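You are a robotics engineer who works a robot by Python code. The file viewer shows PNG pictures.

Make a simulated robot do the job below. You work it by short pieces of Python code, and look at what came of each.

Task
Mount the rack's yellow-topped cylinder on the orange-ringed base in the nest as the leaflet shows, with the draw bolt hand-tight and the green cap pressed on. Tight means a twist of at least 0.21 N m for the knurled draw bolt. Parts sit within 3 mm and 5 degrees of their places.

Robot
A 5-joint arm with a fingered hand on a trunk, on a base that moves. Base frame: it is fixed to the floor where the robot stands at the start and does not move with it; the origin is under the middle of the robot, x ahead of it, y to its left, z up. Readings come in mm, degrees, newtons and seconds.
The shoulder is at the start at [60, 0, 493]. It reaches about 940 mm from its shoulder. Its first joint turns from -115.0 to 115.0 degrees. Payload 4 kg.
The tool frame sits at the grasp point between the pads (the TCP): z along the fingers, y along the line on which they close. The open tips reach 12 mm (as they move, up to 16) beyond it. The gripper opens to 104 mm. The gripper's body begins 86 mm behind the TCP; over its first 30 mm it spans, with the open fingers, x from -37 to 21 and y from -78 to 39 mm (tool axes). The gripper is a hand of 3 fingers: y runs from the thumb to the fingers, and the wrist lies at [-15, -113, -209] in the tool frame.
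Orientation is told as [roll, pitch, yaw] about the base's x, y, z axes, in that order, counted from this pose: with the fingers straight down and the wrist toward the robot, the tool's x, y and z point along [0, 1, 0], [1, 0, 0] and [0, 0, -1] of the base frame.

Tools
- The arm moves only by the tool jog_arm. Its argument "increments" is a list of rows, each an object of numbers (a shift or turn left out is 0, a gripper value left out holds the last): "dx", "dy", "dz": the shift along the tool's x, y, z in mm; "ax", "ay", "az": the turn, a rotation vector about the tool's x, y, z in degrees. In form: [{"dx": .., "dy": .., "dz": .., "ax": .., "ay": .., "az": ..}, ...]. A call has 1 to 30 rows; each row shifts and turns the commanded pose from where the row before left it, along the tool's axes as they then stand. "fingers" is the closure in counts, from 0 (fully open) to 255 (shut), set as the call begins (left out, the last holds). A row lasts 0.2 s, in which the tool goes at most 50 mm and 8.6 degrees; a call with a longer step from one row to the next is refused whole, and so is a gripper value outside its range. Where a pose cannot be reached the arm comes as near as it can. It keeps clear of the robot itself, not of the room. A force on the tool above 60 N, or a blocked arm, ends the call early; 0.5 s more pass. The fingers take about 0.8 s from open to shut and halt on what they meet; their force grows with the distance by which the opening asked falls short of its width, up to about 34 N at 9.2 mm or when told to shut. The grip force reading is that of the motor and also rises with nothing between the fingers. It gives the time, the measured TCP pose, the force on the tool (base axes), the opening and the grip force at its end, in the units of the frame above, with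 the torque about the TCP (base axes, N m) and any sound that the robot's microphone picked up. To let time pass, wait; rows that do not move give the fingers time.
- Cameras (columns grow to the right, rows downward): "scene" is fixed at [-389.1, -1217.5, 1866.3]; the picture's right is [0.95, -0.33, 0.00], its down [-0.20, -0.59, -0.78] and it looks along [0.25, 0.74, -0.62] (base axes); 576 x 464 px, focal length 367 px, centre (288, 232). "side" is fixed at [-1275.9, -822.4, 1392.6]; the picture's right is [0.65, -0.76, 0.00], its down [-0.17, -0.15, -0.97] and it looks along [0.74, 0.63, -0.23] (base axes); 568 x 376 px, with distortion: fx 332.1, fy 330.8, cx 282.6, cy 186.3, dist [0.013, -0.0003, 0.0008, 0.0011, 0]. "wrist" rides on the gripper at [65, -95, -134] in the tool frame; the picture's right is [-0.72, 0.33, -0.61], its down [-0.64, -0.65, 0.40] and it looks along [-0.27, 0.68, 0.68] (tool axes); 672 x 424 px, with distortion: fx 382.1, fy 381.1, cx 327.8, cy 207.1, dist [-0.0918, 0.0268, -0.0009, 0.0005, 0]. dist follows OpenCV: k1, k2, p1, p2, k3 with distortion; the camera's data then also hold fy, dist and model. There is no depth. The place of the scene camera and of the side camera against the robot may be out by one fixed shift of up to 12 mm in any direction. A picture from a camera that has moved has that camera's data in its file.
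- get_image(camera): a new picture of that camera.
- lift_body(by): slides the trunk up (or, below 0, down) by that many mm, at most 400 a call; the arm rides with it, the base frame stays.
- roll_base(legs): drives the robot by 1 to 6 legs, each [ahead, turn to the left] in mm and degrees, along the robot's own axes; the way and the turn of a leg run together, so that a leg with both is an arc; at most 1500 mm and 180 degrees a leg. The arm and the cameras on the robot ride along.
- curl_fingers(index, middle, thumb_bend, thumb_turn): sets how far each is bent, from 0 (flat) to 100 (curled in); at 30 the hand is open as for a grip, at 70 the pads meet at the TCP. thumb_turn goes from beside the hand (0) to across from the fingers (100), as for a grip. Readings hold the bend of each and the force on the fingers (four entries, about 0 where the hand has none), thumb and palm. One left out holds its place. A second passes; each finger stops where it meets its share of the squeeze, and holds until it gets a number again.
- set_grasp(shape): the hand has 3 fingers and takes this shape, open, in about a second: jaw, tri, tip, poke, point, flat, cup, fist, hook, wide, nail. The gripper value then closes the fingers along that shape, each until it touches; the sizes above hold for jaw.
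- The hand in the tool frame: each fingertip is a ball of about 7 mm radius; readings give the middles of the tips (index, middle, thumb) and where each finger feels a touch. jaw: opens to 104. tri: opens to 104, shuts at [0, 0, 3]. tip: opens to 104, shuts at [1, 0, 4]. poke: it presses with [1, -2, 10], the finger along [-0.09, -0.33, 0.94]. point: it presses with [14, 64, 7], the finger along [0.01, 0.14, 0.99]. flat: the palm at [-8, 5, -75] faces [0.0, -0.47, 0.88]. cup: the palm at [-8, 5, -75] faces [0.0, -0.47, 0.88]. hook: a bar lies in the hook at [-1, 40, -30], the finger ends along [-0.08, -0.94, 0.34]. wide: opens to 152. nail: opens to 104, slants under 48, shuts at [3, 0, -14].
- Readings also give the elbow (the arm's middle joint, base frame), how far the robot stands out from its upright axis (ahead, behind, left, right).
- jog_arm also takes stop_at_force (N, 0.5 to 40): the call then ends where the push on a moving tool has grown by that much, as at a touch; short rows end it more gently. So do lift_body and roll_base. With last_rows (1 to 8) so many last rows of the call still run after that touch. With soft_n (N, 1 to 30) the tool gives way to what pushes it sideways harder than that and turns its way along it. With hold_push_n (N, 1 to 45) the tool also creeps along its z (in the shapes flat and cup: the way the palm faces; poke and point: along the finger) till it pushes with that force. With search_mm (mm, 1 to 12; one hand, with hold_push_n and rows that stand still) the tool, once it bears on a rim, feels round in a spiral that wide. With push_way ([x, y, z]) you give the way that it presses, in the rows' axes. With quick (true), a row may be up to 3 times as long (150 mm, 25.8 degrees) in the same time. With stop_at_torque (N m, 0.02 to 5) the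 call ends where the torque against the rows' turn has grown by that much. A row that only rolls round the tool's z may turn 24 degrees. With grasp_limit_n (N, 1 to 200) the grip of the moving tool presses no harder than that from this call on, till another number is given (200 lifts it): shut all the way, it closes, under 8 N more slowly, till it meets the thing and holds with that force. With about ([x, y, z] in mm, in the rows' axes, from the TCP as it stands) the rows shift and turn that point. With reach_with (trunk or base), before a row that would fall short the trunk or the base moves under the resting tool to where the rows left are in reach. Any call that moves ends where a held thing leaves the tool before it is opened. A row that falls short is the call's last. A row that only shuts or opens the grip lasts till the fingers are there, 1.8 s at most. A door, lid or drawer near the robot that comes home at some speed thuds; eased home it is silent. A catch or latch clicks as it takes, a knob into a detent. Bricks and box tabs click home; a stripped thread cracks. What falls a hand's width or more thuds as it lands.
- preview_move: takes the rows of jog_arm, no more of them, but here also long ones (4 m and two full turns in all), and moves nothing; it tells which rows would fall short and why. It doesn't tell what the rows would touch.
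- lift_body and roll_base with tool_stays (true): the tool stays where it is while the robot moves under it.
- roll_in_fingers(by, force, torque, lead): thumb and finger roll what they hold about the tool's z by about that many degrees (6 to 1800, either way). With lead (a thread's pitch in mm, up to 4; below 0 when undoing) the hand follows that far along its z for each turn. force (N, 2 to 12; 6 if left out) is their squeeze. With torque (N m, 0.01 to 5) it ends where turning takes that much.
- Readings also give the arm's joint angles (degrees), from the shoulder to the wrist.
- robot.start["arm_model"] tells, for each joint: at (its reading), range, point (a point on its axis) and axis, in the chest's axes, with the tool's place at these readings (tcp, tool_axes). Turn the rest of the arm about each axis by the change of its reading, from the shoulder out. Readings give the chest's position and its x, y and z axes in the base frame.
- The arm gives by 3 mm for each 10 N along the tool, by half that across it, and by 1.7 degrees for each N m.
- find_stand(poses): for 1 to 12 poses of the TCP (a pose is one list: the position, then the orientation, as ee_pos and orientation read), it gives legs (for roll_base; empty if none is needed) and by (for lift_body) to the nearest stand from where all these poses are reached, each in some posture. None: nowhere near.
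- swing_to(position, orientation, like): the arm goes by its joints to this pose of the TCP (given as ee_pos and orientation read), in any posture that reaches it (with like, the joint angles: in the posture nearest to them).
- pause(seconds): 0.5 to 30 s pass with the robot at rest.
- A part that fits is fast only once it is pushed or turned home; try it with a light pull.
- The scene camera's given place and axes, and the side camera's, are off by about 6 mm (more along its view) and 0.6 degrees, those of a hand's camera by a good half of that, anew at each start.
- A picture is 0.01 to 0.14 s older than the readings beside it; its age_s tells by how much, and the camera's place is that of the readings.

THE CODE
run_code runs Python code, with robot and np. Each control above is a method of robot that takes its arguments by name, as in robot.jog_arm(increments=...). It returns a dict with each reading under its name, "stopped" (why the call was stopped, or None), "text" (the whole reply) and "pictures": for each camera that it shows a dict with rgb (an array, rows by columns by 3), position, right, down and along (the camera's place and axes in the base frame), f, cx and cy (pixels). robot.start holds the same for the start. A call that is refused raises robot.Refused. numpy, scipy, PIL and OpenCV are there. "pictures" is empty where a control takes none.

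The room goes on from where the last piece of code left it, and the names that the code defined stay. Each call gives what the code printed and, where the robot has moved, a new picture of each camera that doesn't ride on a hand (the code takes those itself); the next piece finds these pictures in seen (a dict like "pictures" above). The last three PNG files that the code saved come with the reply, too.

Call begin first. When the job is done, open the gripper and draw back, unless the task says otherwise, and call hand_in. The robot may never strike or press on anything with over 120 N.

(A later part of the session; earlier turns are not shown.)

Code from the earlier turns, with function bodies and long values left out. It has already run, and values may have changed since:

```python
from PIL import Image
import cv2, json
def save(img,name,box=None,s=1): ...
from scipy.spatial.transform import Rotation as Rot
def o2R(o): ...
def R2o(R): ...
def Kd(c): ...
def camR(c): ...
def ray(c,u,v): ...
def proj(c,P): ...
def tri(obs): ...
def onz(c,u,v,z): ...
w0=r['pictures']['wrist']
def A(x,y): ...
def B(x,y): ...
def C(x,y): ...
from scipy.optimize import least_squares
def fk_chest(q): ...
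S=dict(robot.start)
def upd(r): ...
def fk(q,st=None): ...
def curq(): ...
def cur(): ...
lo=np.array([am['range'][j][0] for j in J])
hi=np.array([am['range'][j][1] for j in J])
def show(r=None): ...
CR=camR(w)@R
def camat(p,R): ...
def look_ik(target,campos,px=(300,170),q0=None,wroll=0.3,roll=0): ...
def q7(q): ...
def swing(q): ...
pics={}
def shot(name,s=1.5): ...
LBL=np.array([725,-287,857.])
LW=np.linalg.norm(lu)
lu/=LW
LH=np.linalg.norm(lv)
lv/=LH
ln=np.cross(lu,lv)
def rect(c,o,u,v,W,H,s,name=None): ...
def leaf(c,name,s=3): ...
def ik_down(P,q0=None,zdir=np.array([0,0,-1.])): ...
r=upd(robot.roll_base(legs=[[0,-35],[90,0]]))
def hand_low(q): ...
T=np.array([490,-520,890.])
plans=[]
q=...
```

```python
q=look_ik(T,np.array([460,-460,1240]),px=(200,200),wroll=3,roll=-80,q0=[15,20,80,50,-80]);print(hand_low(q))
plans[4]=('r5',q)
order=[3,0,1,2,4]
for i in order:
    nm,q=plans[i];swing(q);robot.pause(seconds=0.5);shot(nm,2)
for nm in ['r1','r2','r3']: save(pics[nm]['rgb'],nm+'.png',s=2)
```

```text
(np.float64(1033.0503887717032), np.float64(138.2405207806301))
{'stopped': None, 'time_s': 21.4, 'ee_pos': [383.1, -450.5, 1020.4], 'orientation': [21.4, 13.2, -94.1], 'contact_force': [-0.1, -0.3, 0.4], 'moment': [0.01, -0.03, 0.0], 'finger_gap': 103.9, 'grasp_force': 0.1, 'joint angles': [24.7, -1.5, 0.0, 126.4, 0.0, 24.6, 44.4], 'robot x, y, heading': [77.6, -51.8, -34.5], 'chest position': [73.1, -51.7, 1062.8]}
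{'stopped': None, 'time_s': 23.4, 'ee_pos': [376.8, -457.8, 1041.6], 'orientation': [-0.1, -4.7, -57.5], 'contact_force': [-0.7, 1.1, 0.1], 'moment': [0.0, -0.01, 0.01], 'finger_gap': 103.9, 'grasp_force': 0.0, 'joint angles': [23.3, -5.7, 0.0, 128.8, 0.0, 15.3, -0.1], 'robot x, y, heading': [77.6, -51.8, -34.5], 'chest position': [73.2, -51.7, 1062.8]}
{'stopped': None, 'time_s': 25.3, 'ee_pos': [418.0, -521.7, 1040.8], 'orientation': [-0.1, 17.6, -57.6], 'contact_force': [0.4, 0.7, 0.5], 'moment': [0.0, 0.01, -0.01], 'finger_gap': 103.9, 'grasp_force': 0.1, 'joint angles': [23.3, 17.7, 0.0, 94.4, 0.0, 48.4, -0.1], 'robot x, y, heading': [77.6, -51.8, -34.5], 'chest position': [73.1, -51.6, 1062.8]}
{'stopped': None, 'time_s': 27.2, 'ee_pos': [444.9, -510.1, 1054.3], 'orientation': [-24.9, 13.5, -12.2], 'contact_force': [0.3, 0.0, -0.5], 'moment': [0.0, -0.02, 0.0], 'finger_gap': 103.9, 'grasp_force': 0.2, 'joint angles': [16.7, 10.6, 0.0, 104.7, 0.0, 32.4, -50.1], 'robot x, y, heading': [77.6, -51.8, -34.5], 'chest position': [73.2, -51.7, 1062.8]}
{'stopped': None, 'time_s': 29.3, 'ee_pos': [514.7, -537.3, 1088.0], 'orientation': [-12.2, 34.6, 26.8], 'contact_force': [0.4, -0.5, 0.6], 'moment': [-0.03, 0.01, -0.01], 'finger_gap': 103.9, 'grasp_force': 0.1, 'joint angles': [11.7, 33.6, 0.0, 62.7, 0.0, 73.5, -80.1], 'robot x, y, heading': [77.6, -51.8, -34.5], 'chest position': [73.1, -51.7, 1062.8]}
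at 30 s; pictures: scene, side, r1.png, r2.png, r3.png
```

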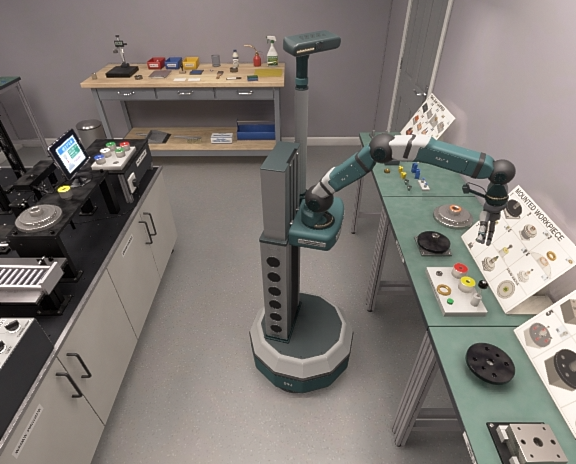

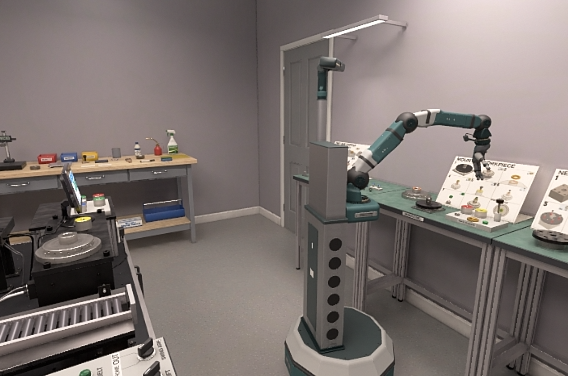

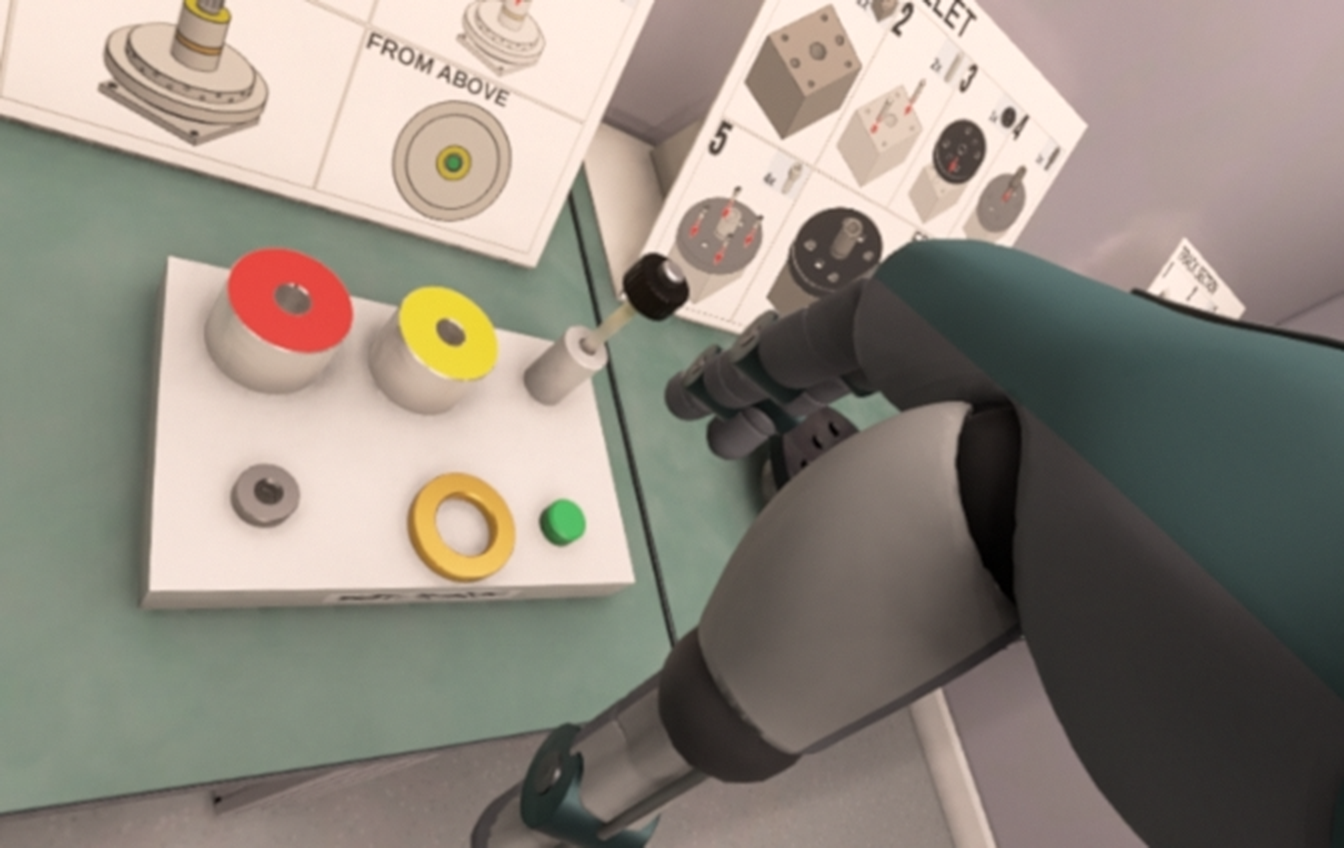

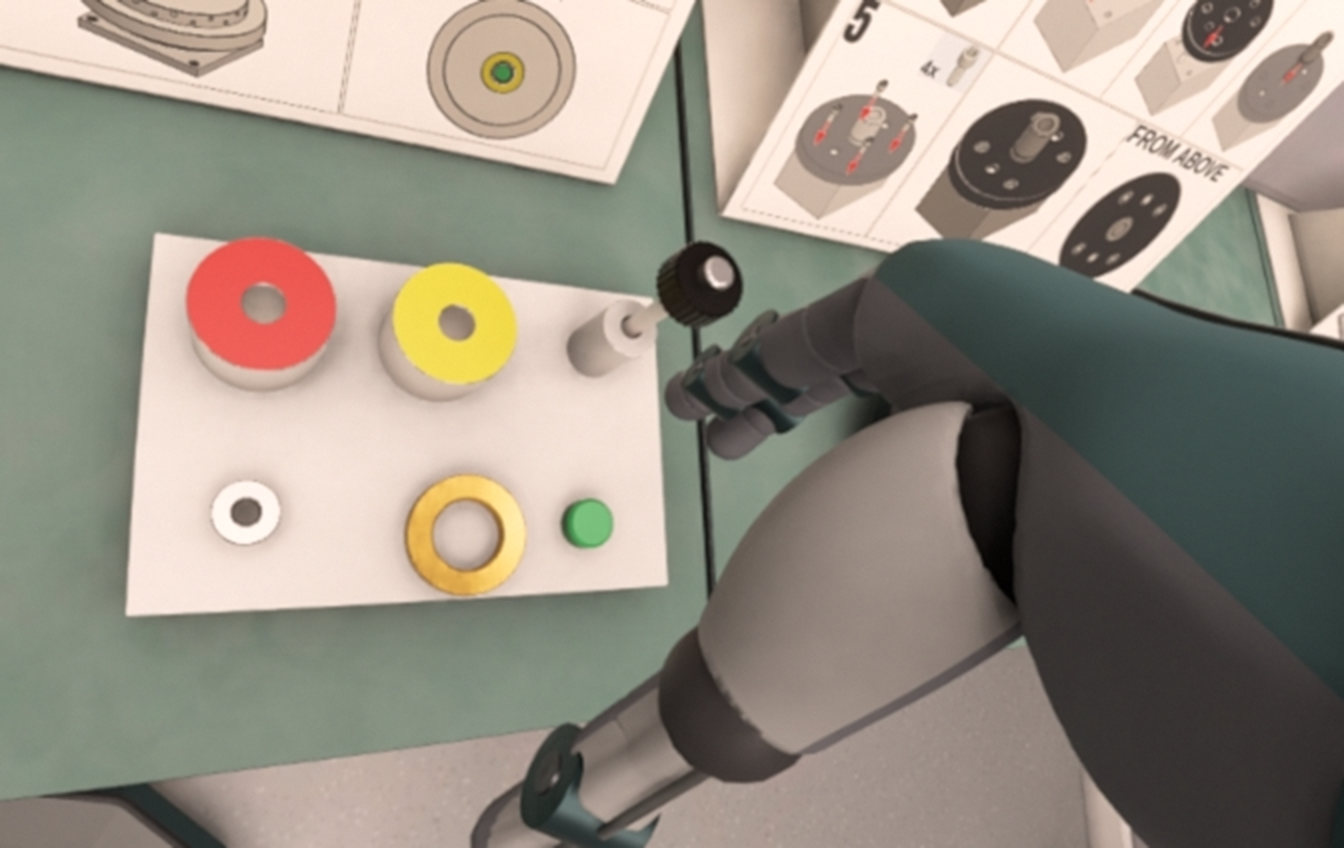

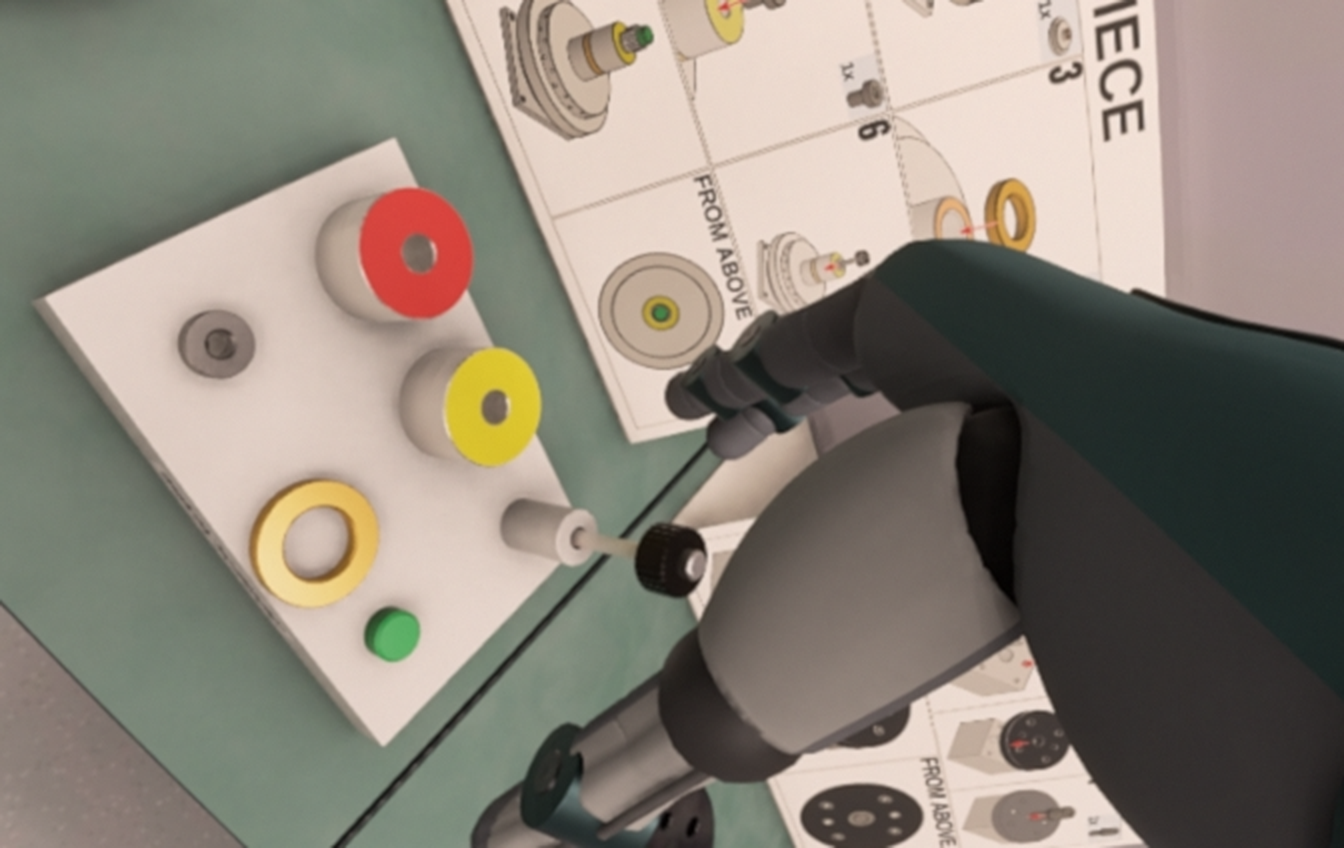

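```python
for k,c in pics.items():
    print(k,c['R'].T@(c['position']-c['p']),Rot.from_matrix((camR(c)@c['R']).T@CR).as_rotvec(degrees=True))
def settle(t=0.5):
    return upd(robot.pause(seconds=t))
plans=[]
for nm,T,cp,roll in [('n1',[568,-296,890],[530,-230,1190],-70),('n2',[568,-296,890],[440,-210,1150],-20),('n3',[568,-296,890],[480,-220,1160],35),
                     ('b1',[778,-161,890],[640,-100,1160],35),('b2',[778,-161,890],[640,-70,1130],-10),('b3',[778,-161,890],[700,-110,1190],-60)]:
    q=look_ik(np.array(T),np.array(cp),px=(200,200),wroll=3,roll=roll,q0=[-10,20,80,50,roll])
    p,R=fk(q);print(nm,q,p,R2o(R),camat(p,R)['position'],np.round(hand_low(q)));plans.append((nm,q))
```

```text
l1 [  64.903  -93.396 -133.726] [ 0.004 -0.153 -0.002]
l3 [  64.612  -93.707 -133.709] [-0.118 -0.143  0.104]
l2 [  65.899  -94.109 -135.128] [-0.083 -0.153 -0.127]
r4 [  67.546  -96.383 -133.814] [ 0.058 -0.163 -0.072]
r1 [  66.206  -94.665 -135.126] [ 0.296 -0.001  0.003]
r2 [  65.245  -95.641 -136.268] [-0.177  0.008 -0.127]
r3 [  66.019  -94.647 -135.641] [-0.055 -0.03  -0.163]
r5 [  66.133  -93.539 -135.341] [-0.088 -0.155 -0.061]
n1 [-11.388  20.956  89.541  57.544 -69.891] [ 594.512 -316.286 1041.615] [-13.288  32.126  39.316] [ 519.196 -254.711 1191.424] [989. 118.]
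n2 [ -2.539  -1.698 125.161  22.94  -20.014] [ 499.284 -317.104 1021.712] [-10.955   4.927 -15.932] [ 442.136 -206.645 1149.927] [1000.  185.]
n3 [  1.5    -3.339 131.845  25.101  34.858] [ 469.677 -296.578  992.573] [ 15.211  14.339 -64.001] [ 470.29  -233.614 1159.731] [957. 203.]
b1 [-19.926  17.187 107.124  23.649  34.726] [ 670.689 -193.425  996.84 ] [ 17.841   9.308 -41.921] [ 632.422 -130.397 1159.536] [966.  64.]
b2 [-21.965  23.733  96.393  23.921 -10.047] [ 714.591 -207.087 1000.496] [-5.879  1.448 -4.417] [ 628.285 -120.661 1130.836] [985.  27.]
b3 [-28.186  49.708  41.765  71.962 -59.936] [ 792.221 -181.502 1047.757] [-16.167  27.561  45.022] [ 697.096 -133.672 1191.183] [998.   0.]
at 30 s; pictures: none, as the robot has not moved
```

```python
for i in [0,1,2,3,4,5]:
    nm,q=plans[i];swing(q);settle();c=shot(nm,2)
    print(nm,c['R'].T@(c['position']-c['p']),Rot.from_matrix((camR(c)@c['R']).T@CR).as_rotvec(degrees=True))
for k in range(3):
    settle();c=robot.get_image(camera='wrist')['pictures']['wrist'];print(S['ee_pos'],S['orientation'],S['joint angles'],S['chest position'],c['position'],c['along'])
def sheet(names,out,s=1):
    ims=[pics[n]['rgb'] for n in names]
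    if len(ims)%2: ims.append(ims[0]*0)
    save(np.vstack([np.hstack(ims[i:i+2]) for i in range(0,len(ims),2)]),out,s=s)
sheet(['n1','n3','b1','b3'],'s.png',1.2)
for nm in ['n2','b2']: save(pics[nm]['rgb'],nm+'.png',s=2)
```

```text
{'stopped': None, 'time_s': 31.3, 'ee_pos': [595.0, -315.4, 1040.0], 'orientation': [-13.4, 32.1, 39.3], 'contact_force': [-0.4, 0.0, 0.5], 'moment': [-0.02, -0.01, 0.03], 'finger_gap': 103.9, 'grasp_force': 0.1, 'joint angles': [-11.3, 20.9, 0.0, 89.8, 0.0, 57.3, -70.0], 'robot x, y, heading': [77.6, -51.8, -34.5], 'chest position': [73.3, -51.5, 1062.8]}
n1 [  65.05   -94.781 -136.281] [-0.092 -0.013  0.045]
{'stopped': None, 'time_s': 33.3, 'ee_pos': [499.0, -316.0, 1021.6], 'orientation': [-10.8, 4.7, -16.3], 'contact_force': [-0.4, -0.7, -0.5], 'moment': [-0.02, -0.02, -0.01], 'finger_gap': 103.9, 'grasp_force': 0.0, 'joint angles': [-2.4, -1.9, 0.0, 125.4, 0.0, 22.7, -19.7], 'robot x, y, heading': [77.6, -51.8, -34.5], 'chest position': [73.3, -51.7, 1062.8]}
n2 [  64.966  -93.515 -135.585] [-0.005 -0.16  -0.093]
{'stopped': None, 'time_s': 35.4, 'ee_pos': [469.1, -296.2, 993.9], 'orientation': [15.1, 14.3, -64.1], 'contact_force': [0.4, 0.1, 0.0], 'moment': [0.0, -0.03, -0.02], 'finger_gap': 103.9, 'grasp_force': 0.1, 'joint angles': [1.7, -3.4, 0.0, 132.0, 0.0, 24.9, 34.7], 'robot x, y, heading': [77.6, -51.8, -34.5], 'chest position': [73.2, -51.6, 1062.8]}
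n3 [  66.239  -94.942 -132.57 ] [-0.137 -0.106 -0.13 ]
{'stopped': None, 'time_s': 37.4, 'ee_pos': [670.8, -194.7, 996.9], 'orientation': [17.8, 9.2, -41.9], 'contact_force': [0.8, -0.1, 0.0], 'moment': [0.01, 0.0, 0.03], 'finger_gap': 103.9, 'grasp_force': 0.0, 'joint angles': [-19.8, 17.1, 0.0, 107.3, 0.0, 23.6, 34.6], 'robot x, y, heading': [77.6, -51.8, -34.5], 'chest position': [73.3, -51.5, 1062.8]}
b1 [  66.971  -95.362 -133.787] [-0.001 -0.08   0.079]
{'stopped': None, 'time_s': 39.4, 'ee_pos': [714.0, -206.3, 1000.4], 'orientation': [-5.8, 1.4, -4.5], 'contact_force': [-1.0, 0.4, 0.9], 'moment': [-0.01, -0.02, 0.01], 'finger_gap': 103.9, 'grasp_force': 0.0, 'joint angles': [-21.9, 23.6, 0.0, 96.7, 0.0, 23.8, -10.0], 'robot x, y, heading': [77.6, -51.8, -34.5], 'chest position': [73.1, -51.6, 1062.8]}
b2 [  65.849  -93.507 -135.239] [ 0.101 -0.063 -0.041]
{'stopped': None, 'time_s': 41.8, 'ee_pos': [792.1, -180.8, 1048.5], 'orientation': [-16.2, 27.7, 45.2], 'contact_force': [0.2, -0.6, 0.1], 'moment': [-0.03, -0.03, 0.04], 'finger_gap': 103.9, 'grasp_force': 0.0, 'joint angles': [-28.1, 49.4, 0.0, 42.3, 0.0, 71.7, -60.2], 'robot x, y, heading': [77.6, -51.8, -34.5], 'chest position': [73.0, -51.5, 1062.8]}
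b3 [  65.204  -94.762 -134.083] [-0.207  0.047 -0.023]
[792.4, -180.8, 1048.1] [-16.1, 27.7, 45.1] [-28.1, 49.5, 0.0, 42.3, 0.0, 71.7, -60.1] [73.3, -51.6, 1062.8] [ 698.9 -133.3 1190.2] [ 0.554 -0.075 -0.829]
[792.4, -180.8, 1048.1] [-16.1, 27.7, 45.1] [-28.1, 49.5, 0.0, 42.3, 0.0, 71.7, -60.1] [73.3, -51.6, 1062.8] [ 698.9 -133.3 1190.2] [ 0.554 -0.075 -0.829]
[792.4, -180.8, 1048.1] [-16.1, 27.7, 45.1] [-28.1, 49.5, 0.0, 42.3, 0.0, 71.7, -60.1] [73.3, -51.6, 1062.8] [ 698.9 -133.3 1190.2] [ 0.554 -0.075 -0.829]
at 44 s; pictures: scene, side, s.png, n2.png, b2.png
```

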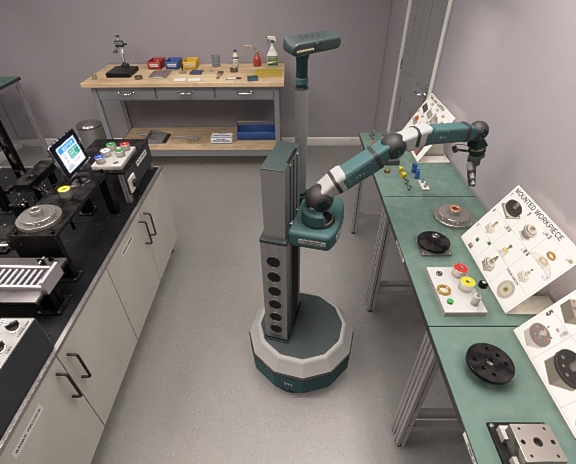

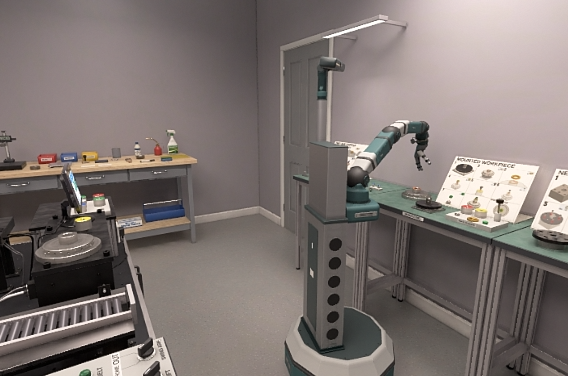

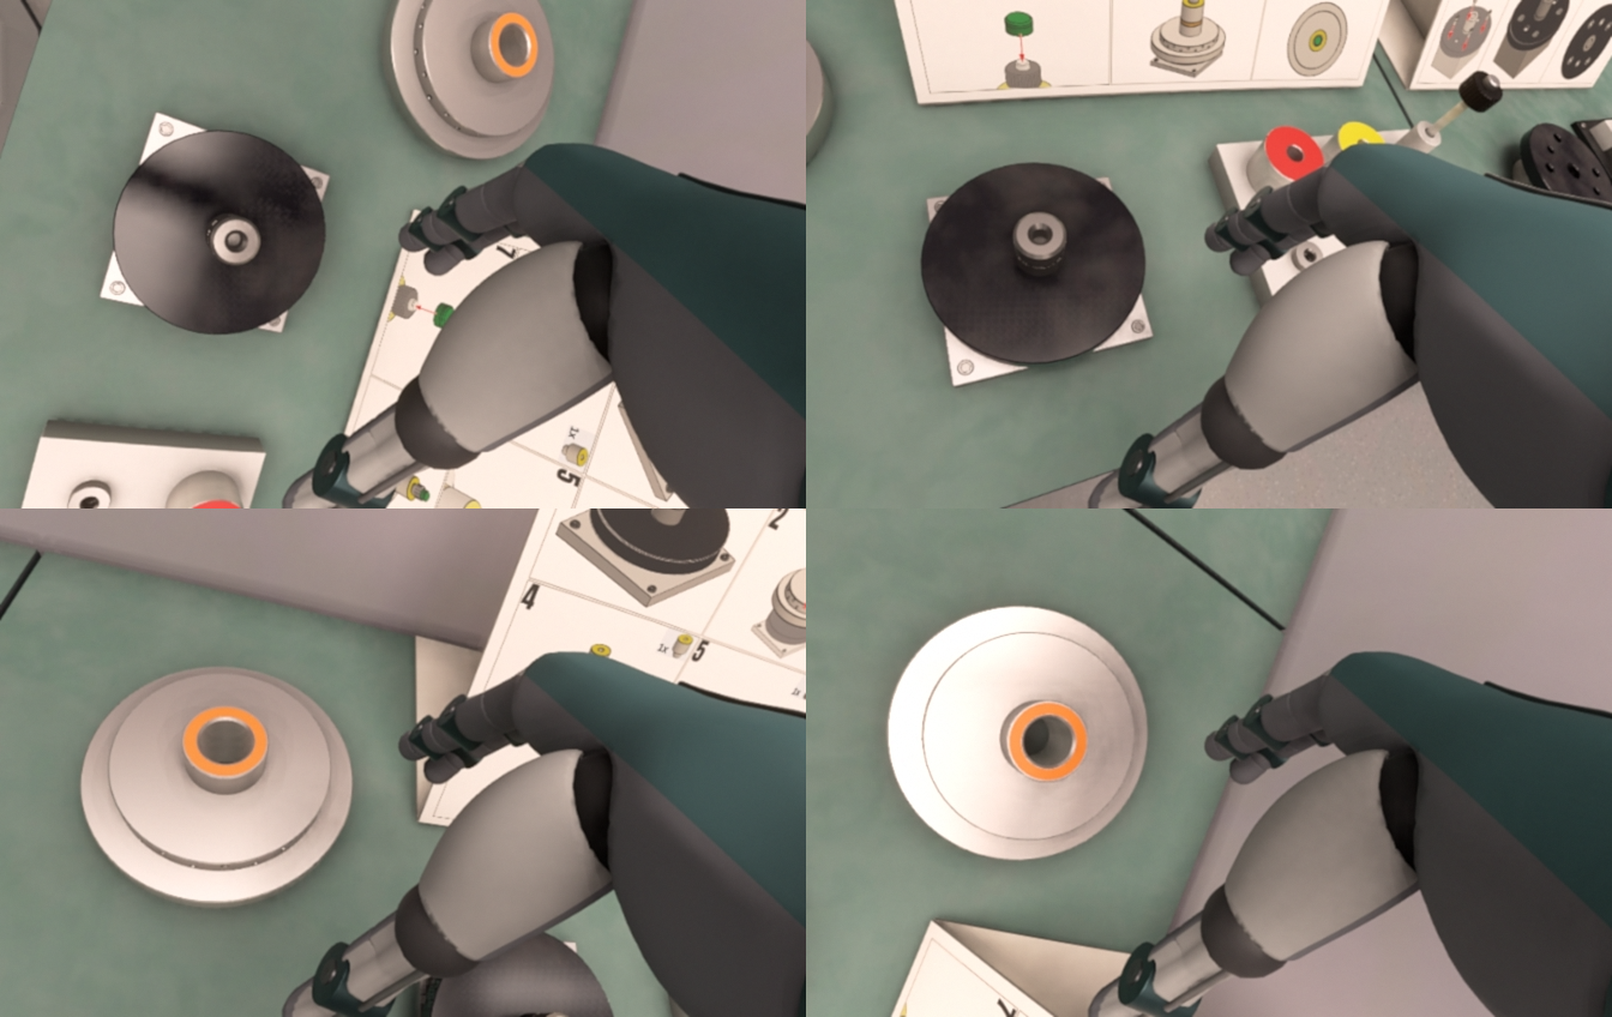

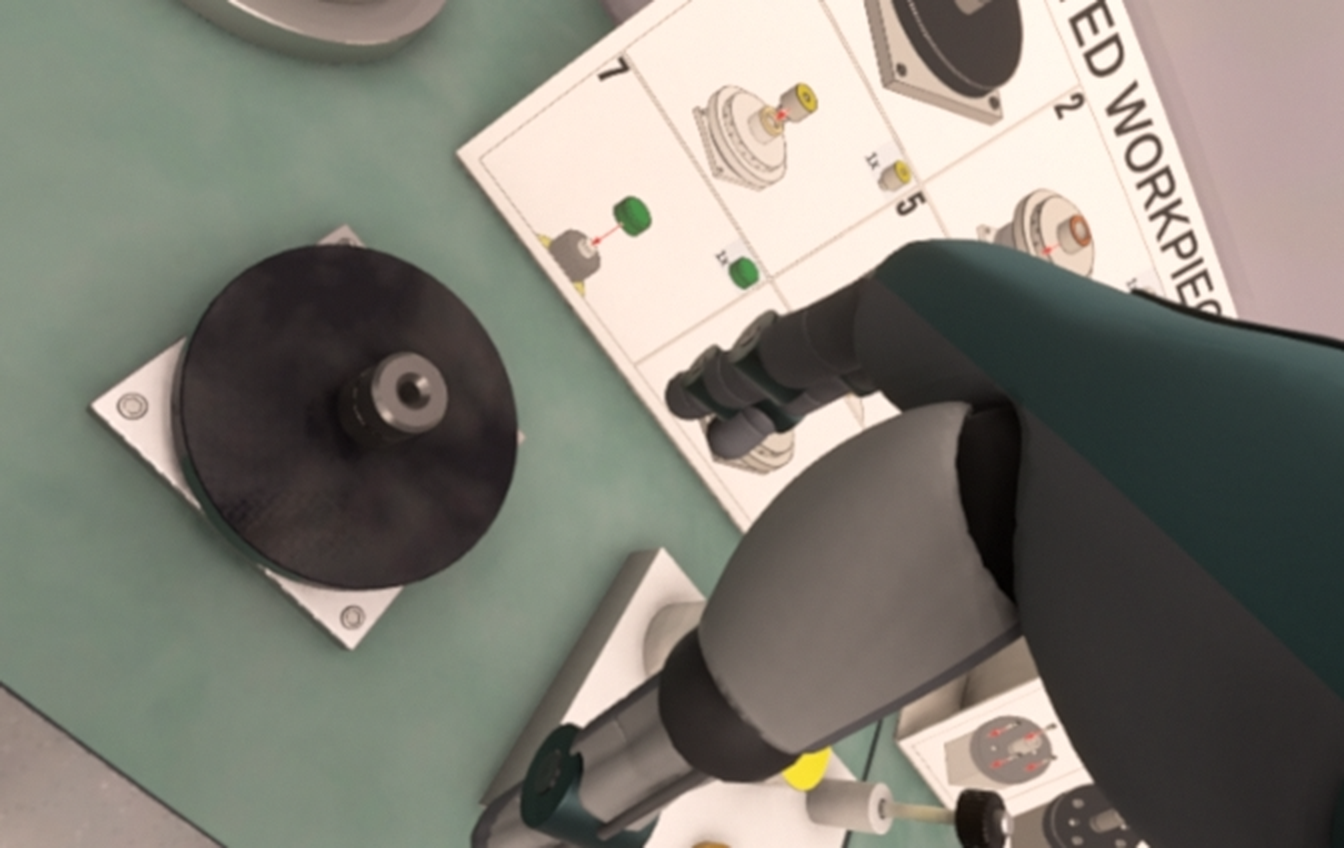

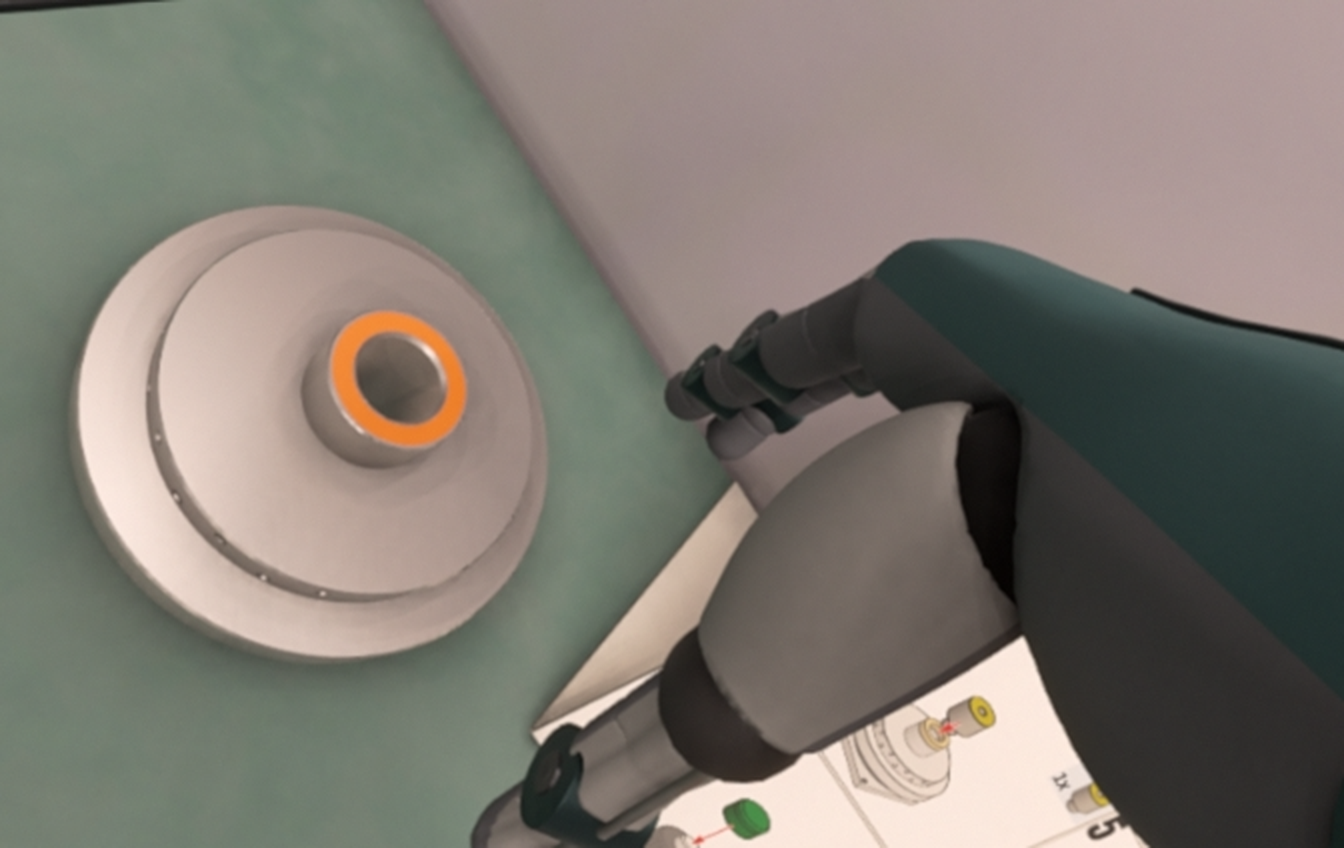

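```python
def U(n,x,y,s=2,ox=0,oy=0): return (n,(x+.5)/s-.5-ox,(y+.5)/s-.5-oy)
def SH(n,x,y):
    ox,oy=dict(n1=(0,0),n3=(672,0),b1=(0,424),b3=(672,424))[n];return U(n,x,y,1.2,ox,oy)
pts=dict(
 red=[U('r1',292,298),U('r2',263,303),U('r3',419,254),SH('n3',1295,153)],
 yel=[U('r1',451,331),U('r2',457,323),U('r3',496,407)],
 bush=[U('r1',268,490),U('r2',246,511),U('r3',220,344)],
 ring=[U('r1',463,524),U('r2',467,534),U('r3',316,542)],
 cap=[U('r1',565,521),U('r2',590,523),U('r3',395,634)],
 stud=[U('r1',673,272),U('r2',718,271),U('r3',697,565)],
 sleeve=[U('r1',588,346),U('r2',631,327),U('r3',578,538),U('n2',880,809)],
 kBL=[U('r1',168,257),U('r2',155,234),U('r3',396,138),U('n2',662,548),SH('n1',264,452),SH('n3',1217,143)],
 kFL=[U('r1',148,591),U('r2',126,615),U('r3',45,301),SH('n1',41,435)],
 kFR=[U('r1',634,582),U('r2',667,584),U('r3',385,744)],
 pin=[U('n2',412,391),SH('n1',237,241),SH('n3',1039,233)],
 nb1=[U('n2',132,406),SH('n1',166,128),SH('n3',965,367)],
 nb2=[U('n2',353,617),SH('n1',118,287),SH('n3',1138,326)],
 orange=[U('b2',400,379),SH('b1',225,741),SH('b3',1048,741),SH('n1',513,44)],
)
P3={}
for k,v in pts.items():
    P3[k],e=tri([(pics[n],u,w) for n,u,w in v]);print(k,P3[k],e)
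save(pics['r4']['rgb'],'r4.png',s=2);save(pics['r5']['rgb'],'r5.png',s=2)
```

```text
red [ 535.059 -481.652  908.722] [1.7, 1.5, 0.4, 1.2]
yel [ 513.48  -551.365  903.612] [0.3, 0.3, 0.5]
bush [ 468.586 -456.356  875.199] [0.1, 0.6, 0.5]
ring [ 430.252 -534.635  871.574] [0.4, 0.1, 0.5]
cap [ 414.579 -590.654  872.116] [0.3, 0.2, 0.5]
stud [ 492.948 -627.795  977.88 ] [0.8, 0.6, 1.1]
sleeve [ 489.642 -620.822  915.28 ] [1.3, 1.7, 0.2, 1.7]
kBL [ 580.544 -455.477  876.058] [2.9, 2.0, 0.3, 1.7, 0.6, 0.9]
kFL [ 445.535 -407.496  872.294] [2.0, 1.6, 1.0, 1.3]
kFR [ 371.163 -621.614  865.191] [0.7, 0.4, 1.0]
pin [ 565.232 -290.971  912.013] [1.4, 0.4, 1.6]
nb1 [ 531.765 -221.934  860.623] [1.6, 0.6, 1.4]
nb2 [ 495.916 -323.024  860.511] [1.3, 0.6, 1.2]
orange [ 773.958 -152.001  911.304] [1.1, 1.3, 0.5, 1.4]
at 44 s; pictures: r4.png, r5.png
```

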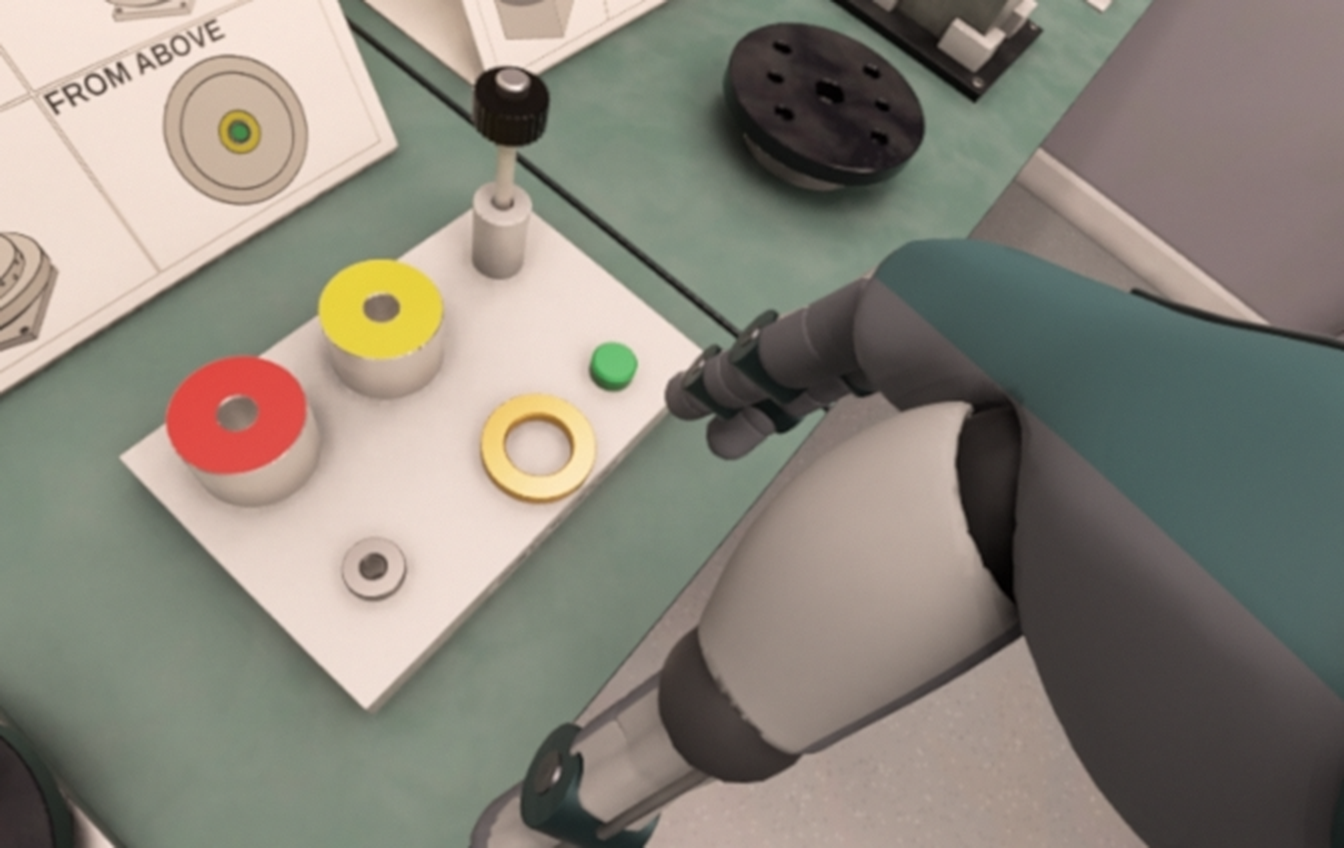

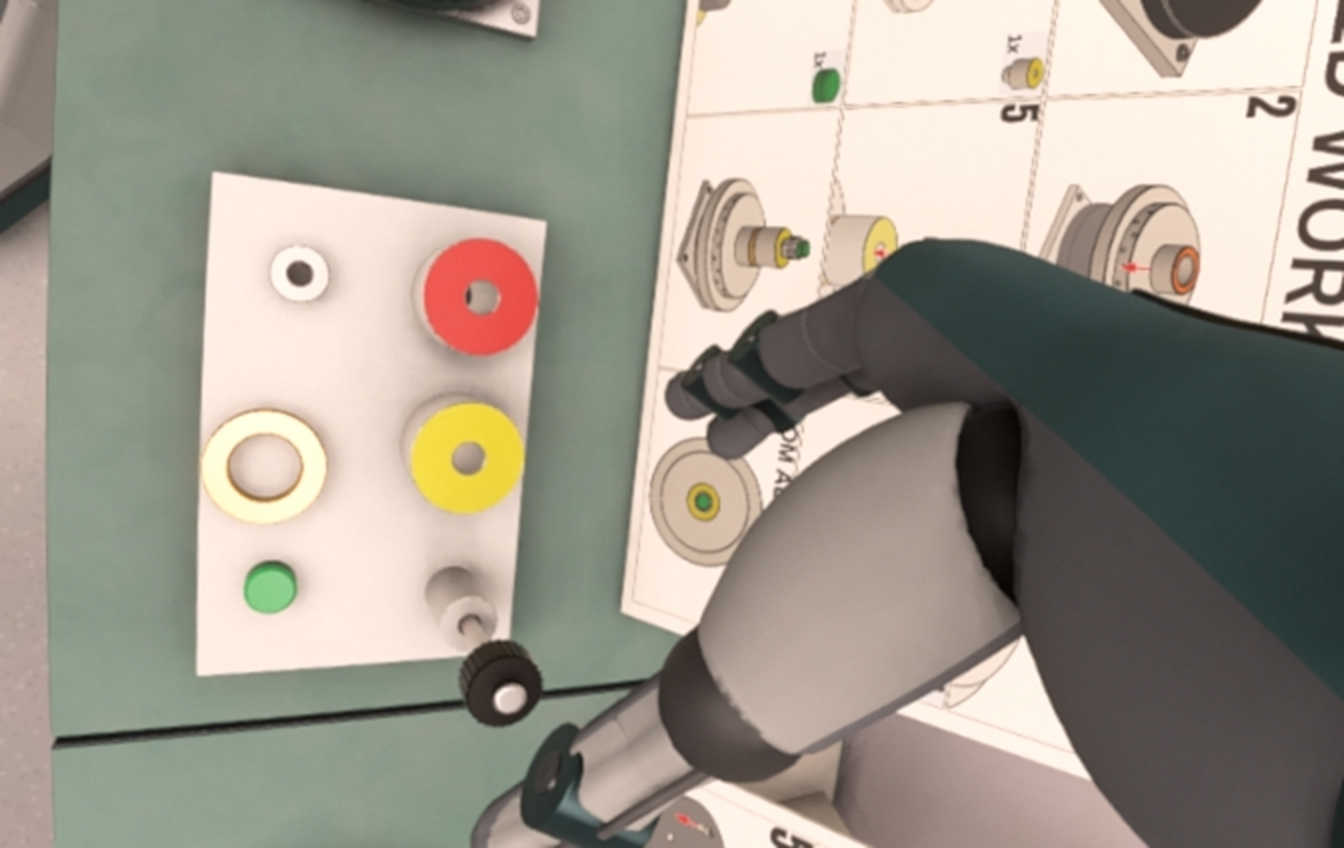

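```python
for k,(a,b) in dict(red=((237,412),(482,297)),yel=((381,307),(468,457)),bush=((373,566),(299,273)),ring=((539,444),(264,466)),cap=((614,360),(270,589)),stud=((512,77),(509,697)),sleeve=((503,201),(469,624)),
   kBL=((120,457),(547,221)),kFL=((369,709),(213,172))).items():
    pts[k]+= [U('r4',*a),U('r5',*b)]
pts['kFR'].append(U('r5',196,676))
pts['nb2'].append(U('r5',521,13))
pts['lBR']=[U('r1',533,266),U('r2',613,183),U('r3',632,443),U('r4',398,147),U('r5',621,611),SH('n3',1364,87),U('l1',421,690),U('l2',322,619,1.5)]
pts['lBL']=[U('n2',457,152),SH('n3',919,104),SH('b1',419,823),U('b2',532,734),SH('b3',933,921),SH('n1',413,210)]
pts['lc']=[U('r1',453,162),U('r2',502,72),U('r3',660,313),U('r4',240,131),U('r5',703,501),SH('n3',1318,40),U('l1',450,583),U('l2',211,565,1.5)]
CPn=np.array([65,-95,-134.])
# mean nominal mount
CPm=np.mean([c['R'].T@(c['position']-c['p']) for c in pics.values()],0)
CRm=Rot.from_matrix([camR(c)@c['R'] for c in pics.values()]).mean().as_matrix()
print(CPm,CRm)
def toolpose(c,w=0.5):
    # fuse the ee reading and the pose implied by the camera data
    Rc=camR(c).T@CRm; Rc=Rot.from_matrix(Rc).as_matrix(); pc=c['position']-Rc@CPm
    R=Rot.from_matrix([Rc,c['R']]).mean(weights=[w,1-w]).as_matrix()
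    return w*pc+(1-w)*c['p'],R
def mkcam(p,R,he,d=np.zeros(6)):
    R=Rot.from_rotvec(d[3:],degrees=True).as_matrix()@R;p=p+d[:3]
    c={k:w0[k] for k in('f','fy','cx','cy','dist')}
    M=Rot.from_rotvec(he[3:],degrees=True).as_matrix()@CRm@R.T
    c['position']=p+R@(CPm+he[:3]);c['right'],c['down'],c['along']=M;return c
def fproj(c,P):
    q=(np.atleast_2d(P)-c['position'])@camR(c).T;d=c['dist']
    x=q[:,0]/q[:,2];y=q[:,1]/q[:,2];r2=x*x+y*y;k=1+d[0]*r2+d[1]*r2*r2
    return np.c_[c['f']*(x*k+2*d[2]*x*y+d[3]*(r2+2*x*x))+c['cx'],c['fy']*(y*k+d[2]*(r2+2*y*y)+2*d[3]*x*y)+c['cy']]
def BA(w,sp=.5,sr=.08):
    names=sorted({n for v in pts.values() for n,_,_ in v});keys=list(pts)
    TP={n:toolpose(pics[n],w) for n in names}
    x0=np.r_[np.zeros(6+6*len(names)),np.concatenate([tri([(pics[n],u,v) for n,u,v in pts[k]])[0] for k in keys])]
    def f(x):
        he=x[:6];D=x[6:6+6*len(names)].reshape(-1,6);P=x[6+6*len(names):].reshape(-1,3)
        cams={n:mkcam(*TP[n],he,D[i]) for i,n in enumerate(names)}
        e=[(fproj(cams[n],P[j])[0]-[u,v])/.5 for j,k in enumerate(keys) for n,u,v in pts[k]]
        return np.r_[np.concatenate(e),he[:3]/3,he[3:]/.4,(D[:,:3]/sp).ravel(),(D[:,3:]/sr).ravel()]
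    s=least_squares(f,x0,loss='soft_l1',f_scale=2)
    cov=np.linalg.inv(s.jac.T@s.jac)
    print(w,'cost',s.cost,'he',s.x[:6],np.sqrt(np.diag(cov))[:6])
    return s.x[:6],dict(zip(keys,s.x[6+6*len(names):].reshape(-1,3))),dict(zip(names,s.x[6:6+6*len(names)].reshape(-1,6)))
for w in (0,1,.5):
    he,P3,DD=BA(w)
for k,v in P3.items(): print(k,v)
```

```text
[  65.774  -94.497 -134.736] [[-0.719  0.326 -0.613]
 [-0.64  -0.653  0.404]
 [-0.269  0.683  0.679]]
0 cost 571.5711448622071 he [-0.99   2.538  2.158 -0.05   0.172  0.157] [0.583 0.712 0.982 0.095 0.089 0.069]
1 cost 574.6010502387295 he [-0.508  2.759  1.725 -0.079  0.172  0.109] [0.581 0.728 1.014 0.095 0.088 0.072]
0.5 cost 566.3636058257305 he [-0.72   2.643  1.971 -0.064  0.169  0.133] [0.576 0.708 0.969 0.095 0.088 0.07 ]
red [ 535.09  -482.548  908.46 ]
yel [ 511.201 -548.041  909.782]
bush [ 467.627 -456.451  881.251]
ring [ 430.402 -532.501  878.662]
cap [ 415.467 -586.586  879.612]
stud [ 490.901 -619.947  983.843]
sleeve [ 490.743 -621.031  914.03 ]
kBL [ 581.878 -456.945  872.904]
kFL [ 446.198 -409.186  870.861]
kFR [ 373.183 -616.629  872.91 ]
pin [ 566.263 -291.876  909.788]
nb1 [ 532.695 -223.029  857.905]
nb2 [ 501.894 -336.295  820.353]
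orange [ 775.224 -152.354  908.329]
lBR [ 578.877 -678.252  854.95 ]
lBL [ 717.923 -281.865  855.832]
lc [ 625.142 -613.741  894.418]
at 44 s; pictures: none, as the robot has not moved
```

```python
pts['nb2']=pts['nb2'][:-1]
for w in (0,1,.5):
    he,P3,DD=BA(w)
for k,v in P3.items():
    print(k,v,[ (n,np.round(fproj(mkcam(*toolpose(pics[n]),he,DD[n]),v)[0]-[a,b],1).tolist()) for n,a,b in pts[k] if np.abs(fproj(mkcam(*toolpose(pics[n]),he,DD[n]),v)[0]-[a,b]).max()>.9])
for k,v in DD.items(): print(k,v)
```

```text
0 cost 66.53318377423017 he [-0.697  2.792  2.529 -0.014  0.131  0.134] [0.572 0.71  0.977 0.094 0.087 0.069]
1 cost 67.40810934486595 he [-0.247  2.982  2.08  -0.049  0.135  0.083] [0.571 0.723 0.997 0.094 0.087 0.072]
0.5 cost 60.15371357535458 he [-0.442  2.863  2.309 -0.031  0.13   0.11 ] [0.566 0.704 0.958 0.093 0.087 0.069]
red [ 535.366 -482.827  907.813] []
yel [ 511.411 -548.355  909.165] []
bush [ 467.905 -456.687  880.461] []
ring [ 430.56  -532.745  878.014] [('r3', [1.2, 0.2])]
cap [ 415.568 -586.832  879.026] [('r4', [0.3, 1.2])]
stud [ 490.969 -620.099  983.486] [('r1', [0.1, -1.0])]
sleeve [ 490.891 -621.356  913.492] []
kBL [ 582.151 -457.215  872.304] [('n3', [-0.1, 1.3])]
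kFL [ 446.363 -409.308  870.372] [('r3', [-0.5, -1.0])]
kFR [ 373.241 -616.819  872.392] []
pin [ 565.794 -291.348  911.333] []
nb1 [ 532.383 -223.011  860.539] []
nb2 [ 497.202 -323.467  859.669] []
orange [ 775.056 -152.294  908.513] []
lBR [ 579.061 -678.82   854.269] [('r4', [-0.0, -1.1]), ('n3', [-1.0, -1.3])]
lBL [ 717.91  -281.784  855.767] []
lc [ 625.45  -614.274  893.7  ] []
b1 [-0.085 -0.018 -0.216 -0.009  0.005  0.027]
b2 [ 0.168  0.206 -0.014  0.004 -0.011  0.016]
b3 [-0.23   0.049 -0.038  0.019  0.025 -0.043]
l1 [ 0.086  0.287 -0.21   0.055 -0.005  0.011]
l2 [-0.005  0.088 -0.137  0.029 -0.007 -0.011]
n1 [ 0.183 -0.272  0.779 -0.027 -0.02   0.08 ]
n2 [ 0.317  0.673  0.367 -0.024  0.001  0.007]
n3 [ 0.14  -0.541 -0.588  0.016 -0.019 -0.013]
r1 [ 0.167 -0.299  0.288 -0.04  -0.002 -0.04 ]
r2 [-0.94   0.085 -0.079 -0.004  0.04  -0.008]
r3 [-0.04   0.249  0.631  0.006  0.032 -0.02 ]
r4 [ 0.209 -0.023 -0.25  -0.004 -0.041 -0.042]
r5 [-0.208 -0.482 -0.357 -0.015 -0.003  0.062]
at 44 s; pictures: none, as the robot has not moved
```

```python
from scipy.ndimage import map_coordinates,gaussian_filter
def cc(n):
    c=pics[n];m=mkcam(*toolpose(c),he,DD.get(n,np.zeros(6)));m['rgb']=c['rgb'];return m
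def circ(C,r,N=72,a0=0,a1=360,ax=None):
    a=np.radians(np.linspace(a0,a1,N,endpoint=False))
    P=np.c_[np.cos(a),np.sin(a),0*a]*r
    if ax is not None: P=P@ax.T
    return np.array(C)+P
def edges(c,C,r,win=3,N=72,a0=0,a1=360,thr=6,ax=None):
    P=circ(C,r,N,a0,a1,ax);uv=fproj(c,P);uv2=fproj(c,circ(C,r,N,a0+.5,a1+.5,ax));t=uv2-uv;t/=np.linalg.norm(t,axis=1)[:,None];n=np.c_[t[:,1],-t[:,0]]
    s=np.arange(-win-1,win+1.01,.25);X=uv[:,None,:]+s[None,:,None]*n[:,None,:]
    im=c['rgb'].astype(float)
    pr=sum(np.stack([map_coordinates(im[...,k],[X[...,1]+o*t[:,1:2],X[...,0]+o*t[:,0:1]],order=1,mode='nearest') for k in range(3)],-1) for o in(-1,0,1))/3
    g=np.linalg.norm(pr[:,4:]-pr[:,:-4],axis=2);ss=s[2:-2]
    out=[]
    for i in range(N):
        j=np.argmax(g[i])
        if j<2 or j>len(ss)-3 or g[i,j]<thr or not(4<uv[i,0]<667 and 4<uv[i,1]<419): continue
        ww=np.clip(g[i,max(0,j-4):j+5]-.6*g[i,j],0,None);o=(ww*ss[max(0,j-4):j+5]).sum()/ww.sum()
        out.append(uv[i]+o*n[i])
    return np.array(out).reshape(-1,2)
def rays(c,uv):
    K,d=Kd(c);p=cv2.undistortPointsIter(uv.reshape(-1,1,2).astype(float),K,d,None,None,(3,50,1e-9))[:,0]
    return np.c_[p,np.ones(len(p))]@camR(c)
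def fitcirc(cams,C,r,fixz=False,fixr=False,wins=(4,2.5,1.5),a0=0,a1=360,thr=6,verbose=True,name=''):
    x=np.r_[C,r].astype(float);x00=x.copy()
    for win in wins:
        E=[(c,rays(c,e)) for c in cams for e in [edges(c,x[:3],x[3],win,a0=a0,a1=a1,thr=thr)] if len(e)]
        def f(x):
            o=[]
            for c,W in E:
                Q=c['position']+W*((x[2]-c['position'][2])/W[:,2])[:,None]
                o.append(np.linalg.norm(Q[:,:2]-x[:2],axis=1)-x[3])
            return np.r_[np.concatenate(o),(x[2]-x00[2])*(100 if fixz else .01),(x[3]-x00[3])*(100 if fixr else .01)]
        s=least_squares(f,x,loss='cauchy',f_scale=.3);x=s.x
    if verbose: print(name,x.round(2),'n',len(s.fun)-2,'mad %.2f'%np.median(np.abs(s.fun)))
    return x
def overlay(c,circs,name,s=4,pad=25,ptsx=()):
    uvs=[fproj(c,circ(x[:3],x[3],90)) for x in circs];al=np.vstack(uvs+([fproj(c,np.array(ptsx))] if len(ptsx) else []))
    x0,y0=np.clip(al.min(0)-pad,0,[660,410]).astype(int);x1,y1=np.clip(al.max(0)+pad,10,[672,424]).astype(int)
    im=np.array(Image.fromarray(c['rgb'][y0:y1,x0:x1]).resize(((x1-x0)*s,(y1-y0)*s),Image.BICUBIC))
    for uv in uvs:
        for u,v in uv: cv2.circle(im,(int(round((u-x0+.5)*s-.5)),int(round((v-y0+.5)*s-.5))),1,(0,0,255),-1)
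    for P in ptsx:
        u,v=fproj(c,np.array(P))[0];cv2.drawMarker(im,(int(round((u-x0+.5)*s-.5)),int(round((v-y0+.5)*s-.5))),(255,0,255),cv2.MARKER_CROSS,9,1)
    if name: Image.fromarray(im).save(name)
    return im
RC=[cc(n) for n in['r1','r2','r3','r4','r5']]
F={}
F['yel']=fitcirc(RC,P3['yel'],24.5,name='yel')
F['yelh']=fitcirc(RC,P3['yel'],7,name='yelhole')
F['red']=fitcirc(RC,P3['red'],27,name='red')
F['ringo']=fitcirc(RC,P3['ring'],24.5,name='ringo')
F['ringi']=fitcirc(RC,P3['ring'],15,name='ringi')
F['bush']=fitcirc(RC,P3['bush'],13,name='bush')
F['bushi']=fitcirc(RC,P3['bush'],5.5,name='bushi')
F['cap']=fitcirc(RC,P3['cap'],10,name='cap')
F['stud']=fitcirc(RC,P3['stud'],5.5,name='stud')
BC=[cc(n) for n in['b1','b2','b3','n1']]
F['oro']=fitcirc(BC,P3['orange'],24,name='oro')
F['ori']=fitcirc(BC,P3['orange'],16,name='ori')
NC=[cc(n) for n in['n1','n2','n3']]
F['pin']=fitcirc(NC,P3['pin'],14,name='pin')
F['pinh']=fitcirc(NC,P3['pin'],7,name='pinh')
F['nest']=fitcirc(NC,[565.8,-291.3,875],68,name='nest',wins=(8,4,2))
overlay(RC[0],[F[k] for k in ['yel','yelh','red','ringo','ringi','bush','bushi','cap','stud']],'o1.png',s=5)
overlay(BC[1],[F[k] for k in ['oro','ori']],'o2.png',s=4,pad=110)
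overlay(NC[1],[F[k] for k in ['pin','pinh','nest']],'o3.png',s=5);
```

```text
yel [ 512.03 -549.14  907.69   24.66] n 357 mad 0.17
yelhole [ 511.74 -548.87  907.77    7.24] n 360 mad 0.15
red [ 535.48 -482.87  907.45   24.68] n 358 mad 0.17
ringo [ 430.43 -532.61  880.65   24.78] n 338 mad 0.23
ringi [ 430.59 -533.17  878.75   15.51] n 346 mad 0.14
bush [ 467.84 -456.83  880.4    11.56] n 339 mad 0.23
bushi [ 467.88 -456.81  879.96    5.33] n 338 mad 0.12
cap [ 415.57 -586.54  880.85   11.05] n 302 mad 0.16
stud [ 490.99 -620.72  983.02    6.16] n 341 mad 0.25
oro [ 774.71 -152.54  909.39   23.97] n 264 mad 0.27
ori [ 776.22 -152.74  908.84   16.24] n 269 mad 0.13
pin [ 565.01 -291.3   913.56   12.82] n 205 mad 0.16
pinh [ 564.85 -291.11  913.39    6.57] n 209 mad 0.12
nest [ 565.03 -291.18  881.14   66.22] n 205 mad 0.16
at 44 s; pictures: o1.png, o2.png, o3.png
```

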